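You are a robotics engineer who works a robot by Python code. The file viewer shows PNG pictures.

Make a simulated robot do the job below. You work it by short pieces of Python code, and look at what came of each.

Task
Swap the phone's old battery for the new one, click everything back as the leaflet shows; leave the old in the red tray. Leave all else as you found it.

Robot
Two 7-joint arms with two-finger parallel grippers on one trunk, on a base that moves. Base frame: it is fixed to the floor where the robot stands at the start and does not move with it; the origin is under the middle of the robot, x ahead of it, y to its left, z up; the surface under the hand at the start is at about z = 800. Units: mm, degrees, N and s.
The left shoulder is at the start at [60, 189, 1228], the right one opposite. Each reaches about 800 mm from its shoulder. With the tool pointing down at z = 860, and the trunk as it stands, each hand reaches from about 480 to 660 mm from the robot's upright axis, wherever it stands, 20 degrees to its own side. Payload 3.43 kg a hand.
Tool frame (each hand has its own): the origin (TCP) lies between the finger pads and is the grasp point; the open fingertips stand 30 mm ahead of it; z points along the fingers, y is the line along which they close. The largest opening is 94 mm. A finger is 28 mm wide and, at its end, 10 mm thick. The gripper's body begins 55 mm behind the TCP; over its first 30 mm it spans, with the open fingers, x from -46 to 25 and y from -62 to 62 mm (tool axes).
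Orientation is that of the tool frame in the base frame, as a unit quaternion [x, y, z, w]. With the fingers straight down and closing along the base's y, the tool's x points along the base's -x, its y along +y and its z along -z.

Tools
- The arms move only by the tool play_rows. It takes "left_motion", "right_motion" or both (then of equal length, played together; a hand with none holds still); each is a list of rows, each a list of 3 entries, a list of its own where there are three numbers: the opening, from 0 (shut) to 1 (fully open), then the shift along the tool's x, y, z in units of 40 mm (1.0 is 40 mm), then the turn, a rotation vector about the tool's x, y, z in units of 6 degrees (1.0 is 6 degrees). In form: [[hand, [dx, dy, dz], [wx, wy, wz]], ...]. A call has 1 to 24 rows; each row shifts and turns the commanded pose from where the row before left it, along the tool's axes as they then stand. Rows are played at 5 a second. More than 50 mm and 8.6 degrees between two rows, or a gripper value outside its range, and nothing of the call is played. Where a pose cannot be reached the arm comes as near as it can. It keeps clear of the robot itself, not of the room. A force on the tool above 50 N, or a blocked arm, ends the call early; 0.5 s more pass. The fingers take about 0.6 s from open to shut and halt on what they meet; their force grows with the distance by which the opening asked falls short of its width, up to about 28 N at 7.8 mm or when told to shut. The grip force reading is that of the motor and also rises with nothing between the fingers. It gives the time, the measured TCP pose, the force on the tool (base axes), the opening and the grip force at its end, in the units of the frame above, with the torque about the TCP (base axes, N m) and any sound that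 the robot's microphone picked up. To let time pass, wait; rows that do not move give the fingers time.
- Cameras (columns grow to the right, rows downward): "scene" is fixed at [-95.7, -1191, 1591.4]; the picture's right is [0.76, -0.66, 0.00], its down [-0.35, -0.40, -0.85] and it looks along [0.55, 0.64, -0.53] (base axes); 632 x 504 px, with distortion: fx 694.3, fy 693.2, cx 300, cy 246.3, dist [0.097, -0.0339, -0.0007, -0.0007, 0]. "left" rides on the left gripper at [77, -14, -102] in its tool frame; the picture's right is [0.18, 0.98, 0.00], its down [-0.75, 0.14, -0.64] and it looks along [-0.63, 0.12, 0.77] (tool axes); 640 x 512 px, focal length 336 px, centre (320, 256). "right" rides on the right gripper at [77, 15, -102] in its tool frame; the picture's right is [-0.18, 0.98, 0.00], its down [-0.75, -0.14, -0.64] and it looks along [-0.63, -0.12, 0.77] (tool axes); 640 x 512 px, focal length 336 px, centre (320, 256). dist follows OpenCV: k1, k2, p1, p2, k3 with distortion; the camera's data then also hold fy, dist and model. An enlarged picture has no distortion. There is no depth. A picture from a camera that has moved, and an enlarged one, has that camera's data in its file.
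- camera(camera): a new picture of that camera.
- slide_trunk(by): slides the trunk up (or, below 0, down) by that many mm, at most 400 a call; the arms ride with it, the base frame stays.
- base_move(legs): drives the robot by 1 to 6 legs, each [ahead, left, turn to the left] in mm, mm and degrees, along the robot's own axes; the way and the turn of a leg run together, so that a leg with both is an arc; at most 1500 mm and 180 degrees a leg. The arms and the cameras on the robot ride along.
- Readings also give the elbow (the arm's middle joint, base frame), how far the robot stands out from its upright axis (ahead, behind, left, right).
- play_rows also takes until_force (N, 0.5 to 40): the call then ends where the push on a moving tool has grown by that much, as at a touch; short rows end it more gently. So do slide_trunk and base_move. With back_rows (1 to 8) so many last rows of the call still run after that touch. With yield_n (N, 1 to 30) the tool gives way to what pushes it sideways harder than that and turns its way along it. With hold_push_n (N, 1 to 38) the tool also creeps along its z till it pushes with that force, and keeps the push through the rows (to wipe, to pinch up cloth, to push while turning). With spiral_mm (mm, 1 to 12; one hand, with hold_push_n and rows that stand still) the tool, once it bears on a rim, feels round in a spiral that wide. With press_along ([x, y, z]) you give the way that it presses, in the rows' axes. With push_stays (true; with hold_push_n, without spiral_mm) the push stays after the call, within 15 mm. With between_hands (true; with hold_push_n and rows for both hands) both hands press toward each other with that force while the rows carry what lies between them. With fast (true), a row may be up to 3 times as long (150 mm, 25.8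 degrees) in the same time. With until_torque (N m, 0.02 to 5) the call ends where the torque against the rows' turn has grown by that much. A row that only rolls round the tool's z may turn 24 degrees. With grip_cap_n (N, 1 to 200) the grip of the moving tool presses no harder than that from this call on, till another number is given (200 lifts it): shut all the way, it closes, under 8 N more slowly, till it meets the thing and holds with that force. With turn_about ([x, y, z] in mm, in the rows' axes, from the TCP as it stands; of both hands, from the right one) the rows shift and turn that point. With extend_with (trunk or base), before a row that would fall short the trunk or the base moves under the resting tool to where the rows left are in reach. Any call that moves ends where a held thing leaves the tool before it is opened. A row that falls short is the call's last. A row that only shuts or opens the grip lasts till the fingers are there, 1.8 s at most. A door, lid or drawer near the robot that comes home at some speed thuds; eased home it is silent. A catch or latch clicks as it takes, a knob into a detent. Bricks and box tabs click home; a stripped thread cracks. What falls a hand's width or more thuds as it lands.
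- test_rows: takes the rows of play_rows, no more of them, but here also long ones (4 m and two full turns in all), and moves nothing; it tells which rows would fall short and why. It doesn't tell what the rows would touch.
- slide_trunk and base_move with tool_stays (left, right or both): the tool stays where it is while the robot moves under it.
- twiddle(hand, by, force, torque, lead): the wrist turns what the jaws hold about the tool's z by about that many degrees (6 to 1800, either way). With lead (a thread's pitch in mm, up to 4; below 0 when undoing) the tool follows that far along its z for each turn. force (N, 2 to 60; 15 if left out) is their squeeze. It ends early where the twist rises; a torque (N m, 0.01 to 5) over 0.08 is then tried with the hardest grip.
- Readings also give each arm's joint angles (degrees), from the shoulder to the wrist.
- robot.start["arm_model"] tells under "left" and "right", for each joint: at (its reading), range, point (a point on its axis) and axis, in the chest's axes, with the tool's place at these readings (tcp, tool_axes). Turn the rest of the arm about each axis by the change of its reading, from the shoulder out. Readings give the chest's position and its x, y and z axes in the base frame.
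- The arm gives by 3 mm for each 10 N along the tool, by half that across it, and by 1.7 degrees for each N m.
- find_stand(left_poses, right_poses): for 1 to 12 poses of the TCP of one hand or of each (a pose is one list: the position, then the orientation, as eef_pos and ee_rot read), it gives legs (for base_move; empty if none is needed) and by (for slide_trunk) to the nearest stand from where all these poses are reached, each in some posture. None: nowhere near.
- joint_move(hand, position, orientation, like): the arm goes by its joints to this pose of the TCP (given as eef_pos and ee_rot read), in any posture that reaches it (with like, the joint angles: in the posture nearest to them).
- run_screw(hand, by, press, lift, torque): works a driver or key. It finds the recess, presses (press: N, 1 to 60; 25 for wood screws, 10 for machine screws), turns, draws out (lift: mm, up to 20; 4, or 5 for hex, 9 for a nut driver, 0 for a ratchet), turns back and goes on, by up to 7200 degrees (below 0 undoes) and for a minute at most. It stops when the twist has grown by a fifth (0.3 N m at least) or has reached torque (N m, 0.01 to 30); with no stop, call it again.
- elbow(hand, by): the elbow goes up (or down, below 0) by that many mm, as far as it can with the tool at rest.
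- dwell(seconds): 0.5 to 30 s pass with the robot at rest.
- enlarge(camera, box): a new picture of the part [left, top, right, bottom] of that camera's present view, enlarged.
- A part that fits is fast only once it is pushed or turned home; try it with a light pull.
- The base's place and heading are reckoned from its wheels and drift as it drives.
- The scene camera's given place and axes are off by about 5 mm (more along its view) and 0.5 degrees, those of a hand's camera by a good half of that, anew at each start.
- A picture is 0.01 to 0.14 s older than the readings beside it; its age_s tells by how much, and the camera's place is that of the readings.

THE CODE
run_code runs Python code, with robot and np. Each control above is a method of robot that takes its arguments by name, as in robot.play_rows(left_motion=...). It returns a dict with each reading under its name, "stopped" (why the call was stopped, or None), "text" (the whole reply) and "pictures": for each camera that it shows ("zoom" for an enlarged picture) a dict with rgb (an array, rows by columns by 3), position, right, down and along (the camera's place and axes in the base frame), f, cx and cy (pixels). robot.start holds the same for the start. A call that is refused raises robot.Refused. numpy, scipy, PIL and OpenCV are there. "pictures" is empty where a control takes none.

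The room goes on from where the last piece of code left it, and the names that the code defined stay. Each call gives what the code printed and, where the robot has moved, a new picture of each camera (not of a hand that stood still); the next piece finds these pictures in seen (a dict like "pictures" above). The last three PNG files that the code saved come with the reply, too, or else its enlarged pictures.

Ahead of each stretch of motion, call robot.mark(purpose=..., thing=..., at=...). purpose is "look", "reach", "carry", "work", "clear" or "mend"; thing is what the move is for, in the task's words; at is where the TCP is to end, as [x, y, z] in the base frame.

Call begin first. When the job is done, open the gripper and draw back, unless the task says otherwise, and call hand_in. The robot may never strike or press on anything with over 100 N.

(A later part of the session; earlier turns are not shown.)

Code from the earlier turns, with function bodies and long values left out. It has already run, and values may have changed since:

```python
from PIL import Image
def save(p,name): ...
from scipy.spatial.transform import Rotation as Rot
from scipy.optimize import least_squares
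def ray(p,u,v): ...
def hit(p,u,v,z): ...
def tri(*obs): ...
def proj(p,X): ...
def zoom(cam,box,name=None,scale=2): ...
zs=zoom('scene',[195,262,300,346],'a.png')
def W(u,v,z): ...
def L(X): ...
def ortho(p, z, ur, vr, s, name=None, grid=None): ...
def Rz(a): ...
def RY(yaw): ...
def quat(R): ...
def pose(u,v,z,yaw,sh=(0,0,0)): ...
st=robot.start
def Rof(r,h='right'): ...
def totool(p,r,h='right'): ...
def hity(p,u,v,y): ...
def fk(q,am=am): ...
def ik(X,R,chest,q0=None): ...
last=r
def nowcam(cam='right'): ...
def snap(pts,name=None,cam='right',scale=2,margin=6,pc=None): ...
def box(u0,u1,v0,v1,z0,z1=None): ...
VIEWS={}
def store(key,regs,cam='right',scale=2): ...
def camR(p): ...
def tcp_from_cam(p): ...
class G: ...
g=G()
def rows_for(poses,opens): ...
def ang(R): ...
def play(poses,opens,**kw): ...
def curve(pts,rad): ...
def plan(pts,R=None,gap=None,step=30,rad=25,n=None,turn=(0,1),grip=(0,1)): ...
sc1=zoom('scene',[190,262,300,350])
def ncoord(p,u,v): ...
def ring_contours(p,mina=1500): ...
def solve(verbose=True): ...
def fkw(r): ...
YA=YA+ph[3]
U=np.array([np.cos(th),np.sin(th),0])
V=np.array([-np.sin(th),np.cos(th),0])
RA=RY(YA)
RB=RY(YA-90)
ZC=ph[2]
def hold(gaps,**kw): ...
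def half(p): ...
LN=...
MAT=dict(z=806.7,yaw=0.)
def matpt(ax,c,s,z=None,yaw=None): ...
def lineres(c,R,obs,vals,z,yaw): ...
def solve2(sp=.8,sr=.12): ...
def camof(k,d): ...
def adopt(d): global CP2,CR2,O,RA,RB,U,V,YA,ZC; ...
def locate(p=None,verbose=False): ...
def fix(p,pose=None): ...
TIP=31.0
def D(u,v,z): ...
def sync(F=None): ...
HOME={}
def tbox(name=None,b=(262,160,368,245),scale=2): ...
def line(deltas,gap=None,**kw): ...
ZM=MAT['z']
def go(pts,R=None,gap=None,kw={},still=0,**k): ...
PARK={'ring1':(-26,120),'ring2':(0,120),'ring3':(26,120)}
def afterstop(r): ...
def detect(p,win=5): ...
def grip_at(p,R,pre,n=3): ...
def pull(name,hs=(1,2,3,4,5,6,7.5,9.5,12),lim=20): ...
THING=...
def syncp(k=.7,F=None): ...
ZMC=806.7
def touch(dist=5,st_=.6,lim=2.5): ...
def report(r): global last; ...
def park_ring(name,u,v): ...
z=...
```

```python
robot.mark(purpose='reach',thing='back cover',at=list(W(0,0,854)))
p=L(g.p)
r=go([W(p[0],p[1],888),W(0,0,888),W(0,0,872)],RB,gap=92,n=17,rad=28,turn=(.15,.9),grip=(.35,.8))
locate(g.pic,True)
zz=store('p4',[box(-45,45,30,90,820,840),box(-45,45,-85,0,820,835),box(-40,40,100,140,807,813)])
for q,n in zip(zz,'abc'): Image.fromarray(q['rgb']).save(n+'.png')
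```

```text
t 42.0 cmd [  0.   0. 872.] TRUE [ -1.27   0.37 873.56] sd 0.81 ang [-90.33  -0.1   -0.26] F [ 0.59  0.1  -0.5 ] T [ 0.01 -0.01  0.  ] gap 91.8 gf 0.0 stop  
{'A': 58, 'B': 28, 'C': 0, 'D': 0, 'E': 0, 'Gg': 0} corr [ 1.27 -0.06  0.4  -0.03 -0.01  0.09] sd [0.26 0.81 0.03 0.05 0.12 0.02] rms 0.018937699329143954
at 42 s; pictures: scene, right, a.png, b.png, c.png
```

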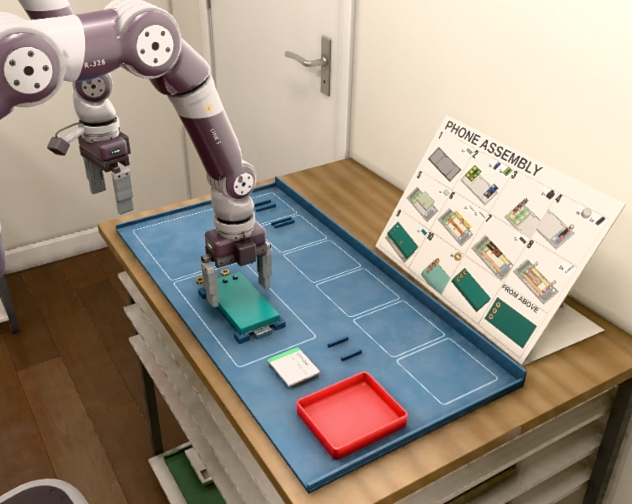

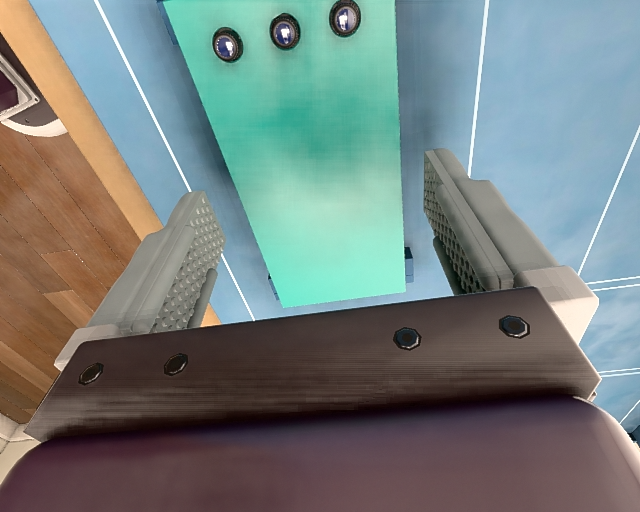

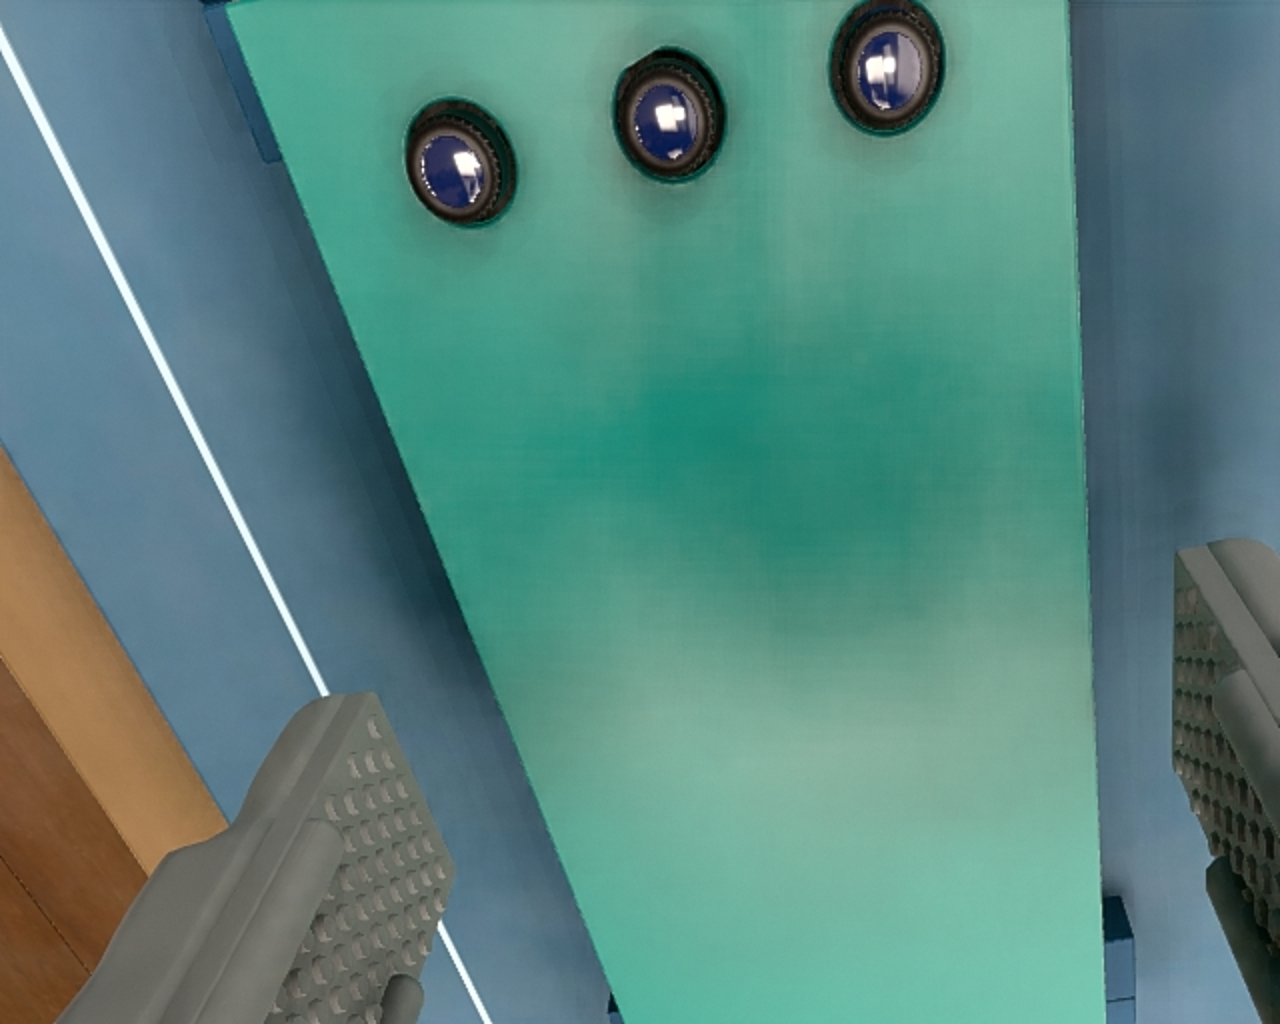

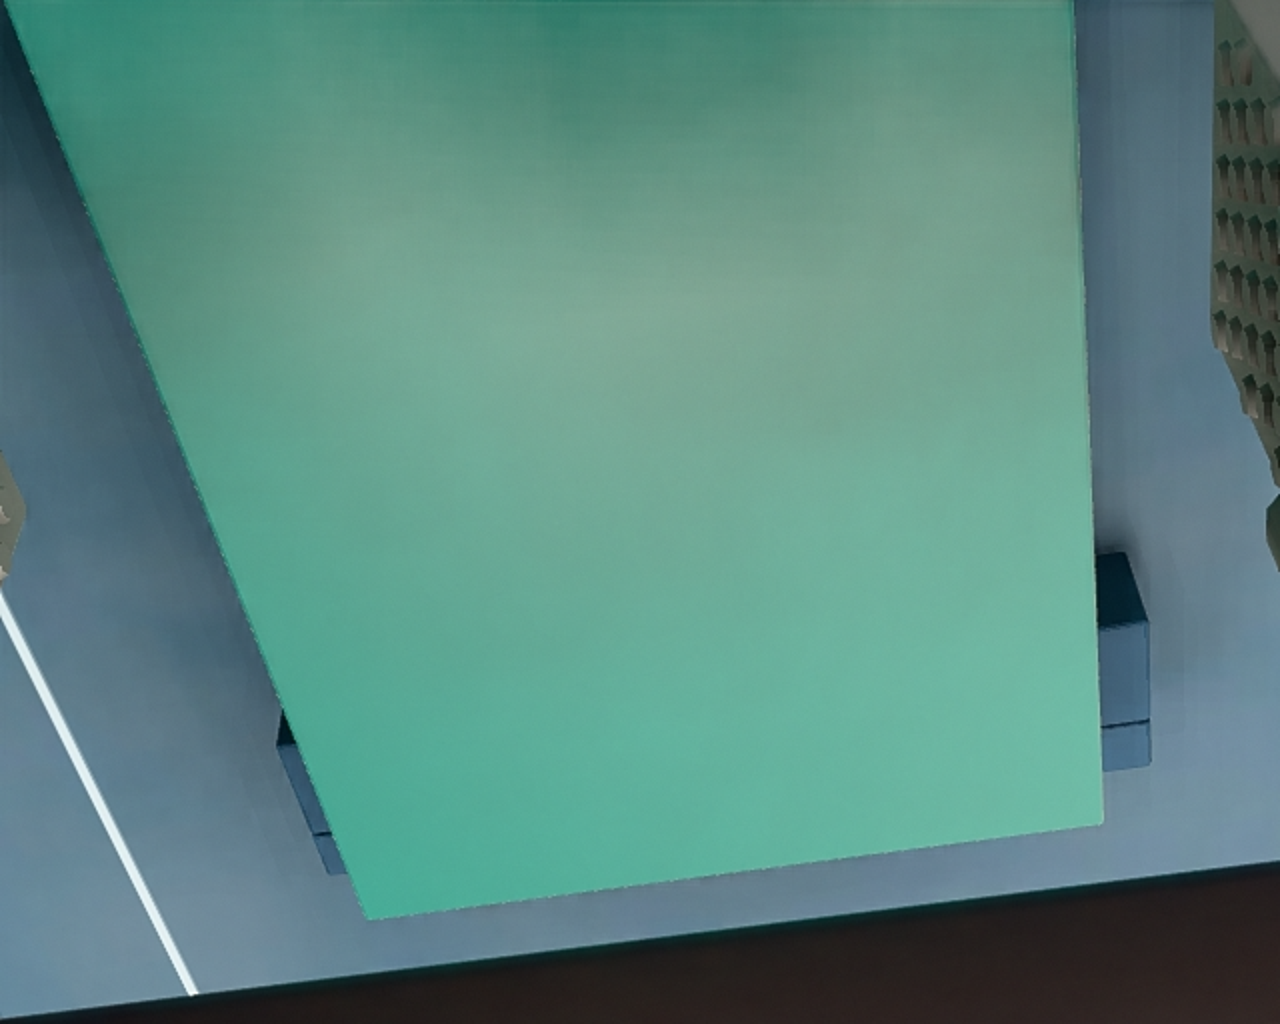

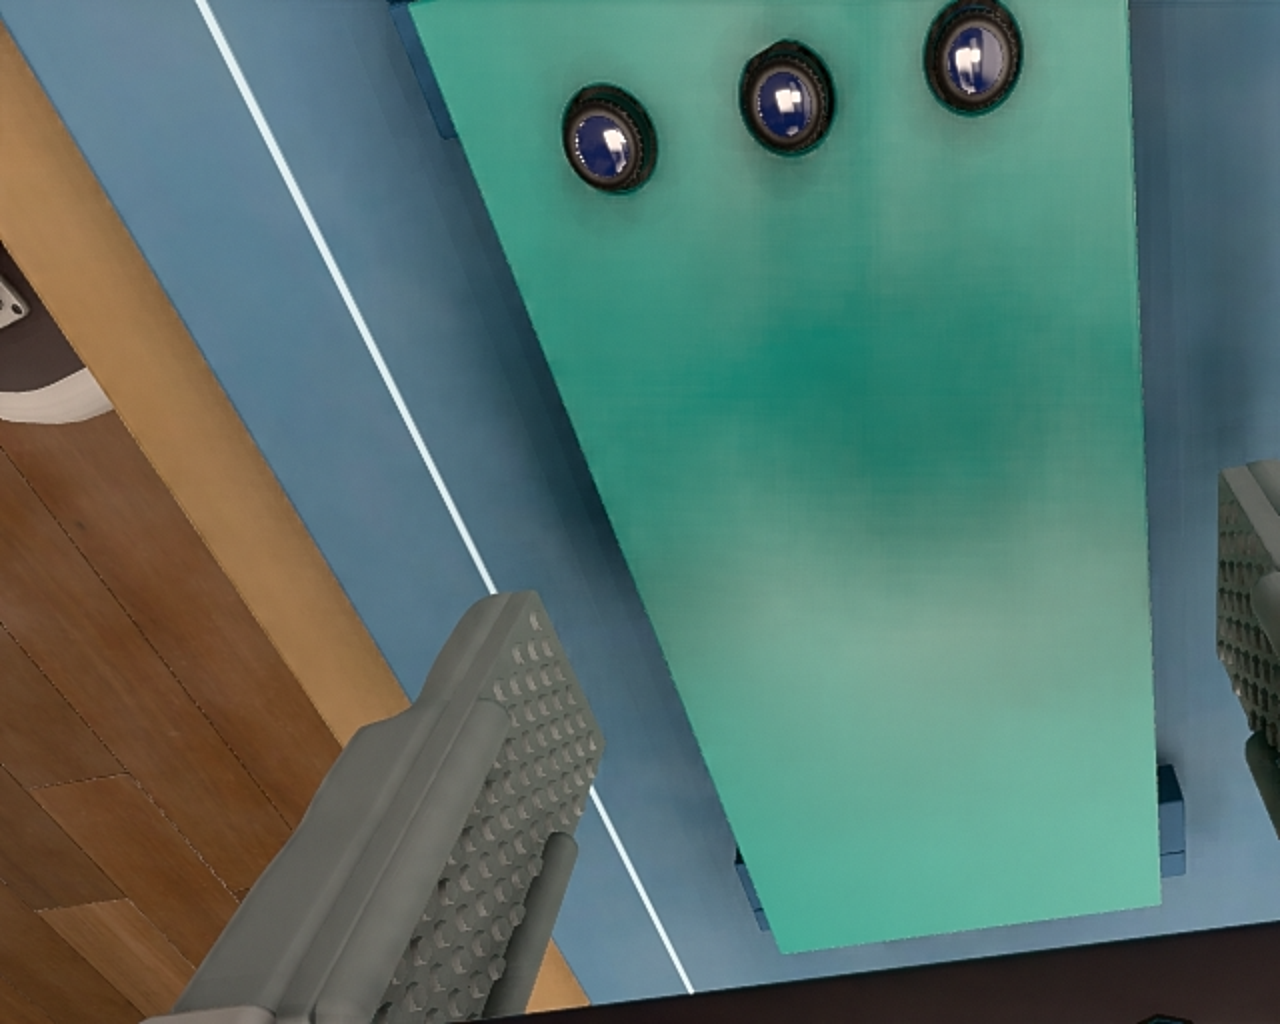

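```python
q=fix(zz[1]); print(L(hit(q,367,920,ZC)),L(hit(q,1104,824,ZC)))
q=fix(zz[0]); print([L(hit(q,u,v,ZC)) for u,v in[(461,163),(669,116),(887,65),(226,7)]])
print([L(hit(q,u,v,ZC+4)) for u,v in[(452,173),(665,121),(891,69)]])
ortho(fix(half(g.pic)),ZM,(-110,290),(-300,100),2.6,'a.png',20)
sc=zoom('scene',[110,160,540,503]); 
```

```text
[-37.78 -77.8  832.96] [ 37.88 -77.86 832.96]
[array([-20.92,  62.04, 832.96]), array([  0.02,  61.95, 832.96]), array([ 21.08,  61.99, 832.96]), array([-37.56,  77.62, 832.96])]
[array([-21.04,  61.81, 836.96]), array([ -0.03,  62.02, 836.96]), array([ 21.21,  62.01, 836.96])]
at 42 s; pictures: a.png
```

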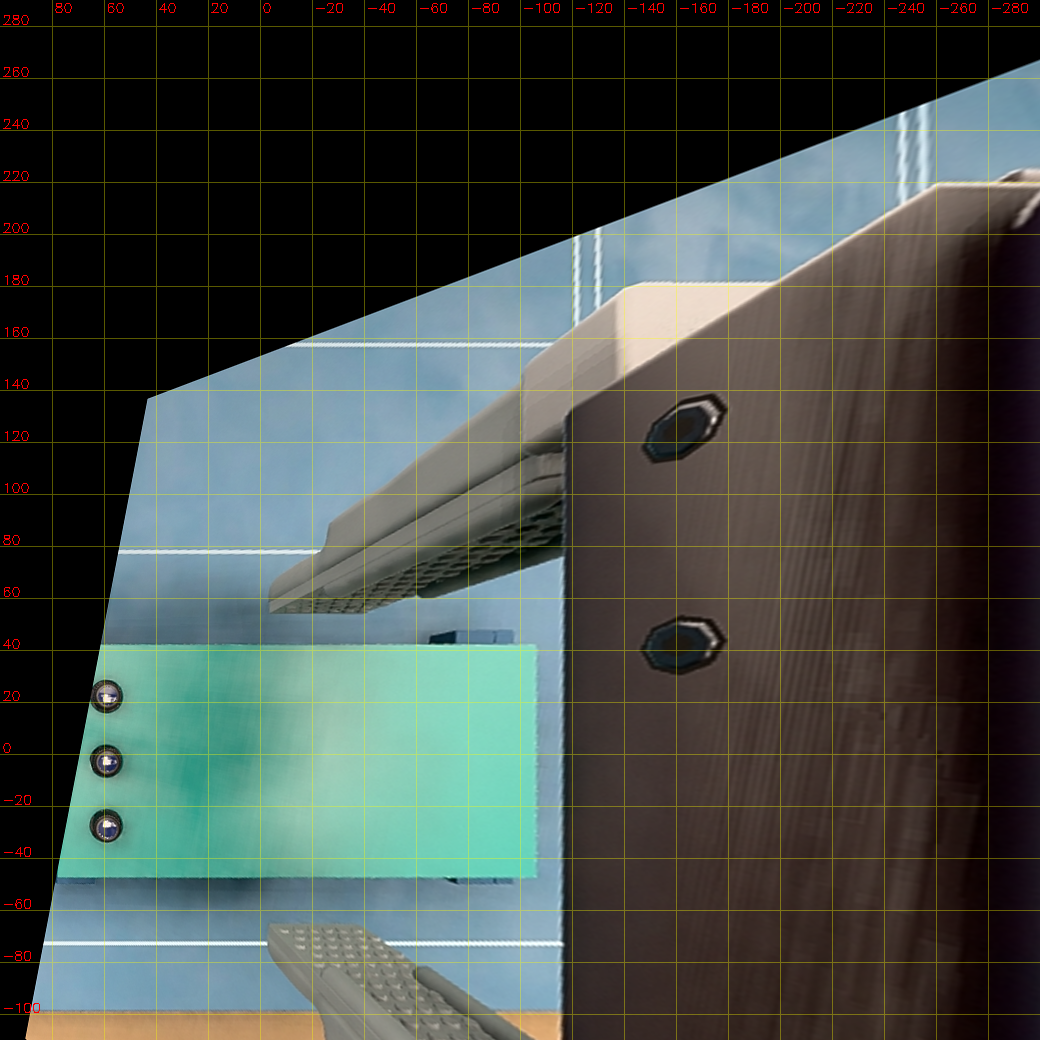

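```python
NEW=dict(H=[0,157.6,[(-238,-138),(-113,-13),(12,112),(137,237),(262,362)]],I=[1,-121.8,[(168,265)]],J=[1,-130.1,[(168,265)]],K=[1,-247.2,[(168,265)]],M=[1,-255.5,[(168,265)]])
old=dict(LN); LN.clear(); LN.update(NEW)
q=fix(half(g.pic)); obs=detect(q,2)
for nm in NEW:
    pts=np.array([L(hit(q,x*q['f']+q['cx'],y*q['f']+q['cy'],ZM)) for k,x,y in obs if k==nm]).reshape(-1,3)
    if len(pts): print(nm,len(pts),np.median(pts[:,NEW[nm][0]]),pts[:,NEW[nm][0]].std()); NEW[nm][1]=float(np.median(pts[:,NEW[nm][0]]))
LN.update(old); t,R=locate(g.pic,True); print(L(t),ang(R)-[YA,0,0])
def syncR(k=.7):
    w=Rot.from_matrix(g.cR@g.R.T).as_rotvec(); g.R=Rot.from_rotvec(k*w).as_matrix()@g.R
syncp(.5); syncR(.6)
r=go([W(0,0,854)],RB,gap=82,n=4,still=1)
```

```text
H 36 157.55547173011462 0.0217182701687306
I 11 -121.55491988104937 0.1100307476260338
J 10 -129.84162637539583 0.06944232644908716
K 11 -246.95949194506755 0.16729630509719573
M 10 -254.93295603658828 0.14306534528960815
{'H': 36, 'I': 11, 'J': 9, 'K': 11, 'M': 10, 'A': 58, 'B': 28, 'C': 0, 'D': 0, 'E': 0, 'Gg': 0} corr [ 1.28 -0.18  0.4  -0.04  0.01  0.09] sd [0.04 0.09 0.02 0.02 0.03 0.01] rms 0.025160973656837466
[ -1.24   0.26 873.55] [-90.33  -0.08  -0.27]
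t 43.3 cmd [  0.   0. 854.] TRUE [  0.69   0.07 853.2 ] sd 0.12 ang [-90.26   0.16  -0.21] F [ 0.31 -0.05 -0.4 ] T [-0.01 -0.    0.02] gap 81.7 gf 0.1 stop
at 43 s; pictures: scene, right
```

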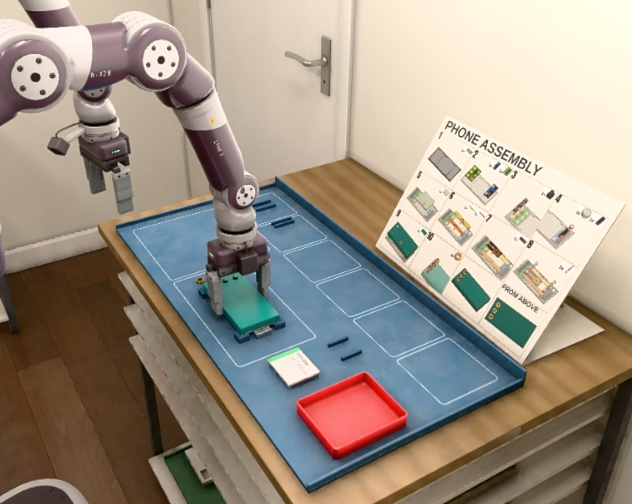

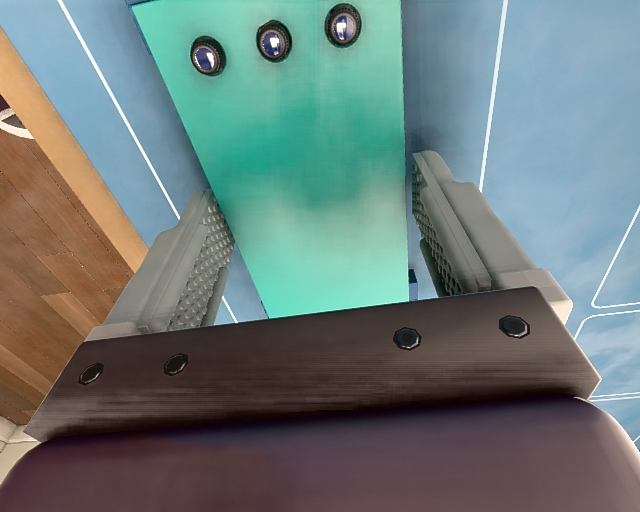

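```python
syncp(.7); syncR(.8)
r=grip_at(W(0,0,853.8),RB,77,n=1)
HOME['cover_z']=[zoom('right',[130,0,420,232]),zoom('right',[220,200,430,368])]
if 72<last['right_finger_gap']<77 and np.abs(g.F).max()<8:
    r=pull('cover',hs=(1,2,3,4,5,6,7.5,9,11,14,18,22),lim=30)
z=zoom('right',[110,0,520,328],'a.png'); s=zoom('scene',[190,262,300,350],'b.png')
```

```text
t 44.8 cmd [  0.    0.  853.8] TRUE [  0.02  -0.27 854.21] sd 0.13 ang [-89.78  -0.13   0.2 ] Fmean [-0.3  -0.55 -0.29] T [-0.03 -0.04 -0.02] gap 75.1 gf 27.7 stop  
t 47.6 cmd [ -0.04  -0.08 875.8 ] TRUE [ -1.05  -0.4  876.53] sd 0.09 ang [-89.77  -0.07   0.23] F [-0.2  -0.03  0.1 ] T [-0.05 -0.01  0.  ] gap 75.1 gf 27.7 stop  {'heard': 'pop'}
at 48 s; pictures: scene, right, a.png, b.png
```

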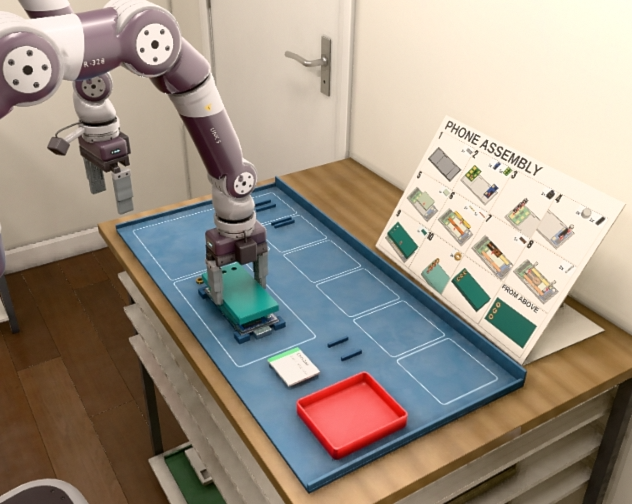

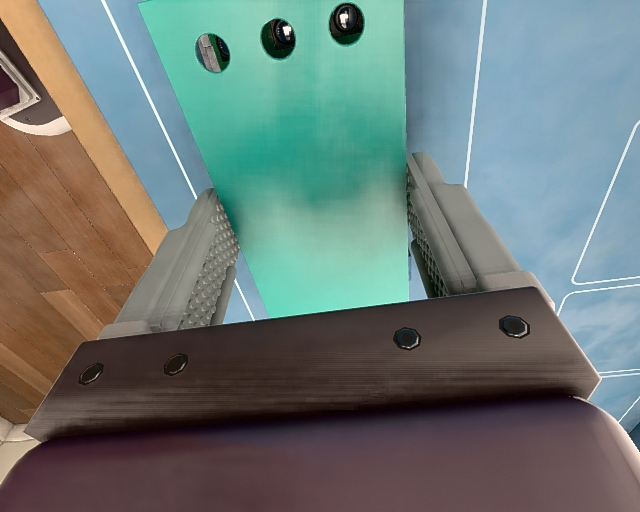

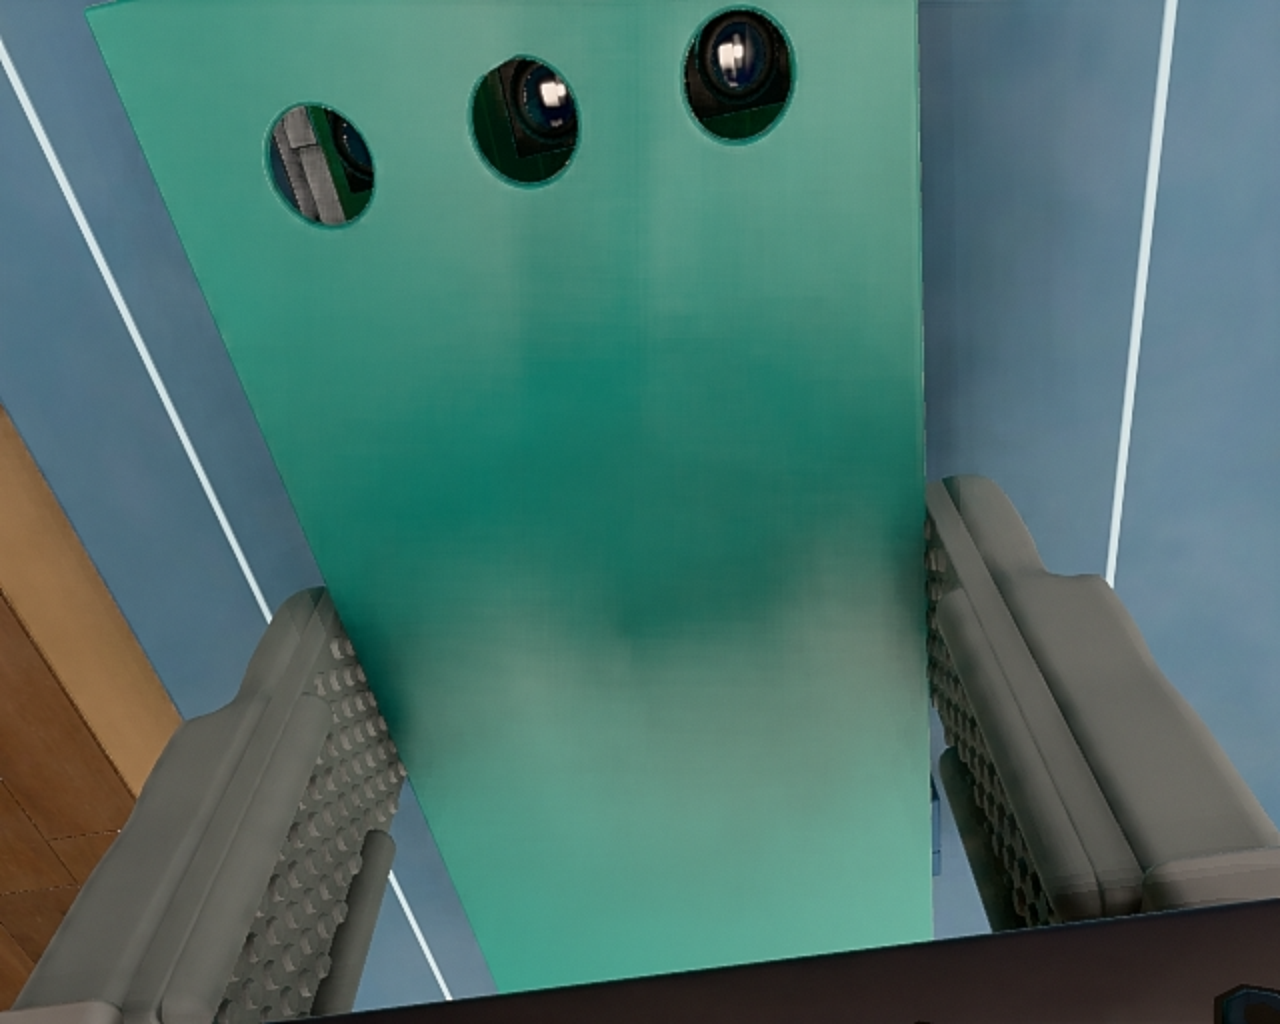

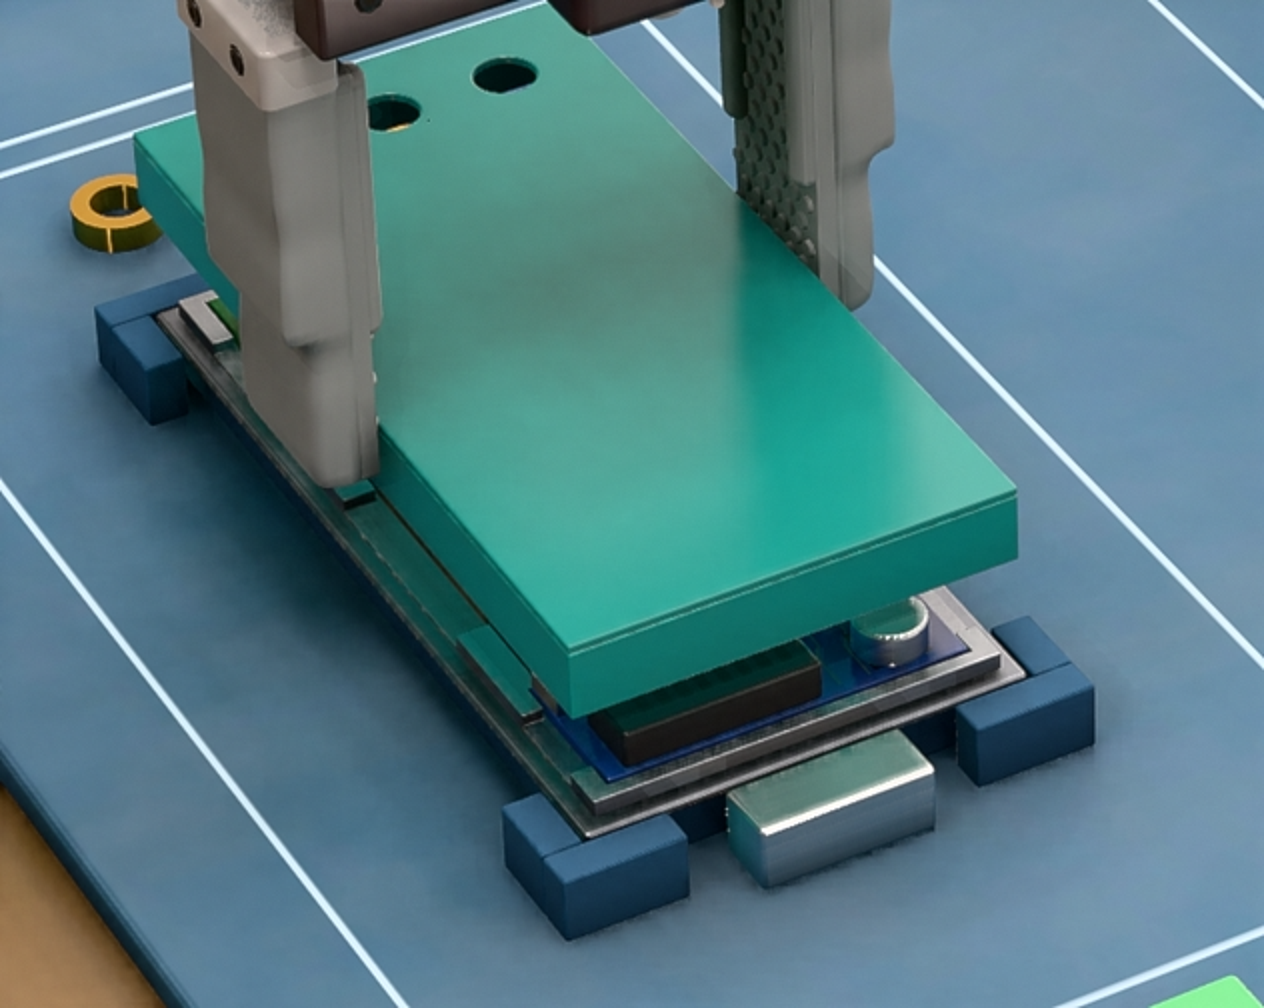

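```python
HOME['cover']['free']=z; HOME['cover']['freefull']=g.pic
syncp(.5); syncR(.5)
robot.mark(purpose='carry',thing='back cover',at=list(W(102,0,841.4)))
r=go([W(0,0,884),W(102,0,884),W(102,0,844.5)],RB,step=22,rad=20)
r=touch(7)
PARK['cover']=(L(g.cp),g.cR.copy())
if r['stopped']:
    robot.mark(purpose='clear',thing='back cover',at=list(g.p))
    hold([77,83])
z=zoom('right',[110,0,520,328],'a.png'); s=zoom('scene',[195,265,295,345],'b.png')
```

```text
t 49.9 cmd [102.    0.  844.5] TRUE [100.73   0.69 846.88] sd 0.37 ang [-89.8    0.04  -0.04] F [-0.01  1.22 -0.8 ] T [-0.02 -0.02 -0.01] gap 75.1 gf 27.4 stop  
t 52.3 cmd [102.    0.  837.9] TRUE [102.74  -0.53 842.12] sd 0.42 ang [-89.77  -0.11   0.12] F [-0.08 -0.12  0.9 ] T [ 0.04 -0.04  0.02] gap 75.1 gf 27.9 stop stopped in row 9 (right hand): the force on the tool changed by as much as was asked; the commanded pose now l 
t 53.2 cmd [102.74  -0.53 842.  ] TRUE [102.15  -0.89 842.07] sd 0.45 ang [-89.78   0.03   0.27] Fmean [-0.18 -0.41  0.31] T [ 0.03 -0.01  0.01] gap 82.2 gf 0.1 stop
at 53 s; pictures: scene, right, a.png, b.png
```

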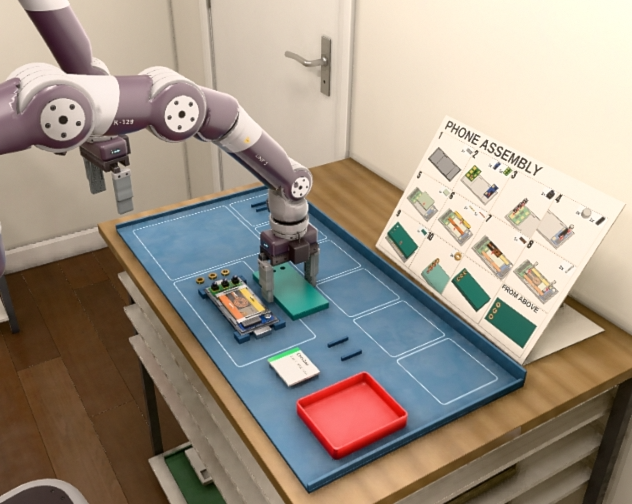

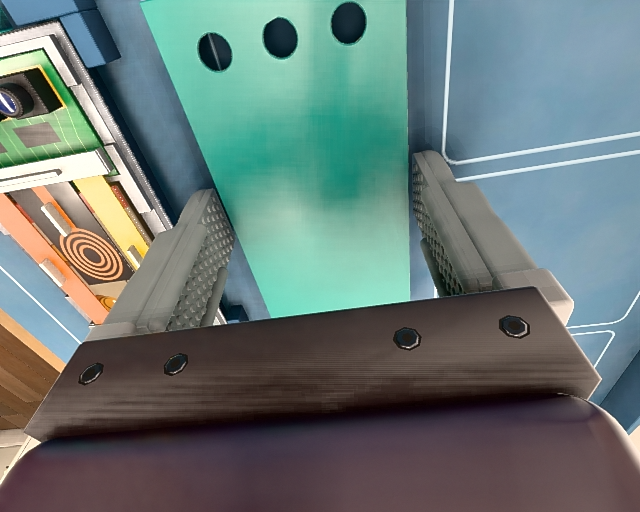

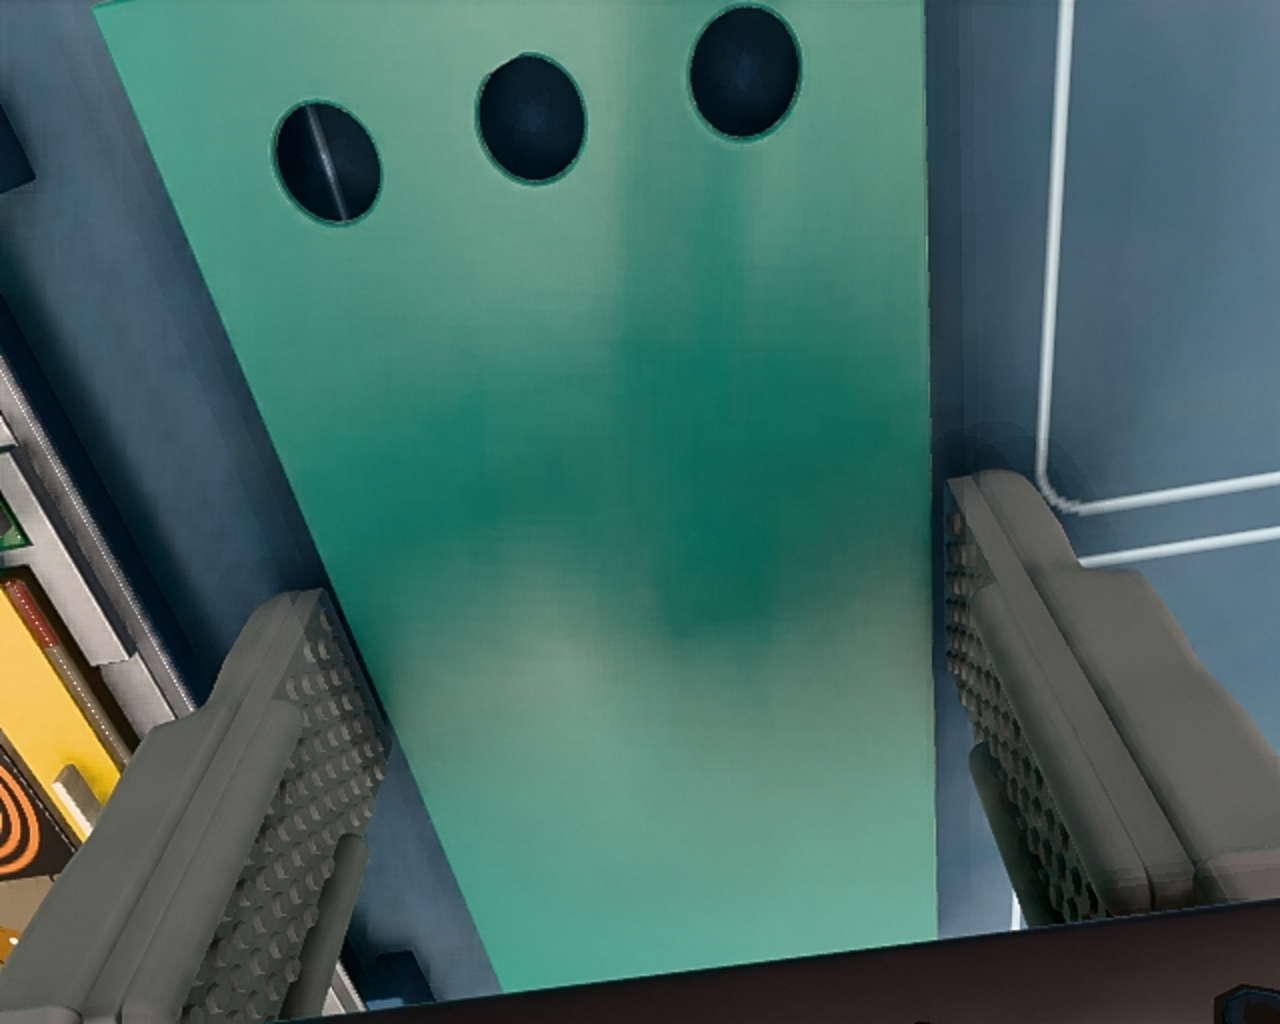

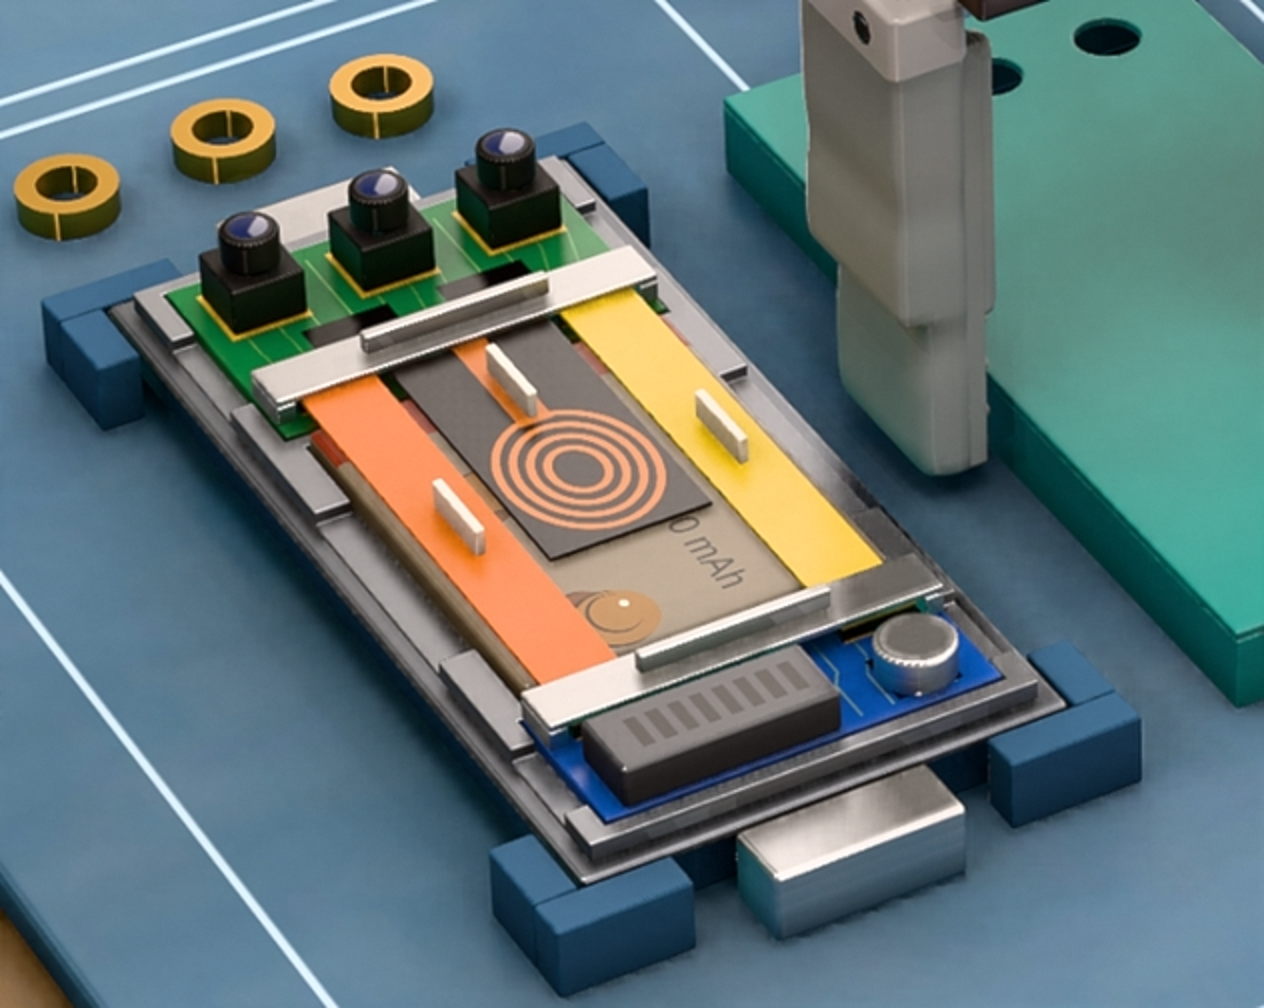

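```python
LN['N']=[1,3.7,[(168,265)]];LN['P']=[1,-4.5,[(168,265)]]
def locate_scene(ps):
    p0=ps[0];c0=np.array(p0['position']);Rs=camR(p0);x=np.zeros(6)
    def posef(x): return c0+x[:3],Rot.from_rotvec(np.radians(x[3:])).as_matrix()@Rs
    for win in (9,3,2):
        c,R=posef(x);obs=[]
        for p in ps:
            q=dict(p);q.update(position=c,right=R[:,0],down=R[:,1],along=R[:,2]);obs+=detect(q,win)
        vals={n:LN[n][1] for n in LN}
        s=least_squares(lambda x:np.r_[lineres(*posef(x),obs,vals,MAT['z'],MAT['yaw'])/.06,x[:3]/8,x[3:]/.6],x,loss='cauchy');x=s.x
        print({n:sum(o[0]==n for o in obs) for n in LN},x,np.median(np.abs(s.fun))*.06)
    for n in LN:
        e=lineres(*posef(x),obs,{n:LN[n][1]},MAT['z'],MAT['yaw']); 
        if len(e): print(n,round(float(np.median(e)),3),end='; ')
    return posef(x)
def zoom(cam,box,name=None,scale=2):
    r=robot.enlarge(camera=cam,box=[int(round(b)) for b in box]); p=dict(r['pictures']['zoom'])
    im=Image.fromarray(p['rgb'])
    if scale!=1: im=im.resize((int(im.width*scale),int(im.height*scale)),Image.BICUBIC); p['rgb']=np.array(im)
    p['f']*=scale; p['cx']=p['cx']*scale-.5; p['cy']=p['cy']*scale-.5; p['half']=True
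    if name: im.save(name)
    return p
SC=locate_scene([zoom('scene',[110,160,540,503],None,1)])
def sfix(p):
    q=dict(p);c,R=SC;q.update(position=c,right=R[:,0],down=R[:,1],along=R[:,2],fixed=True);return q
q=sfix(sc1); 
q=sfix(zs);print([L(hit(q,u,v,ZC)) for u,v in[(553,800),(1015,631),(534,115)]],L(hit(q,481,166,ZC+5.05)))
sA=sfix(zoom('scene',[208,276,264,321],'a.png')); sB=sfix(zoom('scene',[228,298,284,343],'b.png'))
hC=fix(zoom('right',[0,120,190,272],'c.png')); VIEWS['p5']=dict(full=g.pic,r=last,z=[hC])
```

```text
{'H': 138, 'I': 39, 'J': 39, 'K': 39, 'M': 39, 'A': 187, 'B': 34, 'C': 53, 'D': 0, 'E': 52, 'Gg': 62, 'N': 39, 'P': 39} [  7.45   4.05 -11.59   0.09   0.01   0.04] 0.011680370398590989
{'H': 141, 'I': 39, 'J': 39, 'K': 39, 'M': 39, 'A': 187, 'B': 34, 'C': 51, 'D': 48, 'E': 63, 'Gg': 65, 'N': 39, 'P': 39} [  7.62   3.75 -11.69   0.11   0.02   0.05] 0.010383992990850183
{'H': 141, 'I': 39, 'J': 39, 'K': 39, 'M': 39, 'A': 187, 'B': 34, 'C': 51, 'D': 49, 'E': 71, 'Gg': 65, 'N': 39, 'P': 39} [  7.64   3.74 -11.69   0.11   0.02   0.05] 0.010179756899447244
H 0.003; I 0.012; J -0.019; K -0.01; M 0.031; A 0.002; B -0.009; C -0.006; D 0.008; E 0.004; Gg 0.005; N -0.003; P -0.013; [array([-37.53, -78.11, 832.96]), array([ 37.67, -78.  , 832.96]), array([ 37.81,  77.57, 832.96])] [ 21.17  62.38 838.01]
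at 53 s; pictures: a.png, b.png, c.png
```

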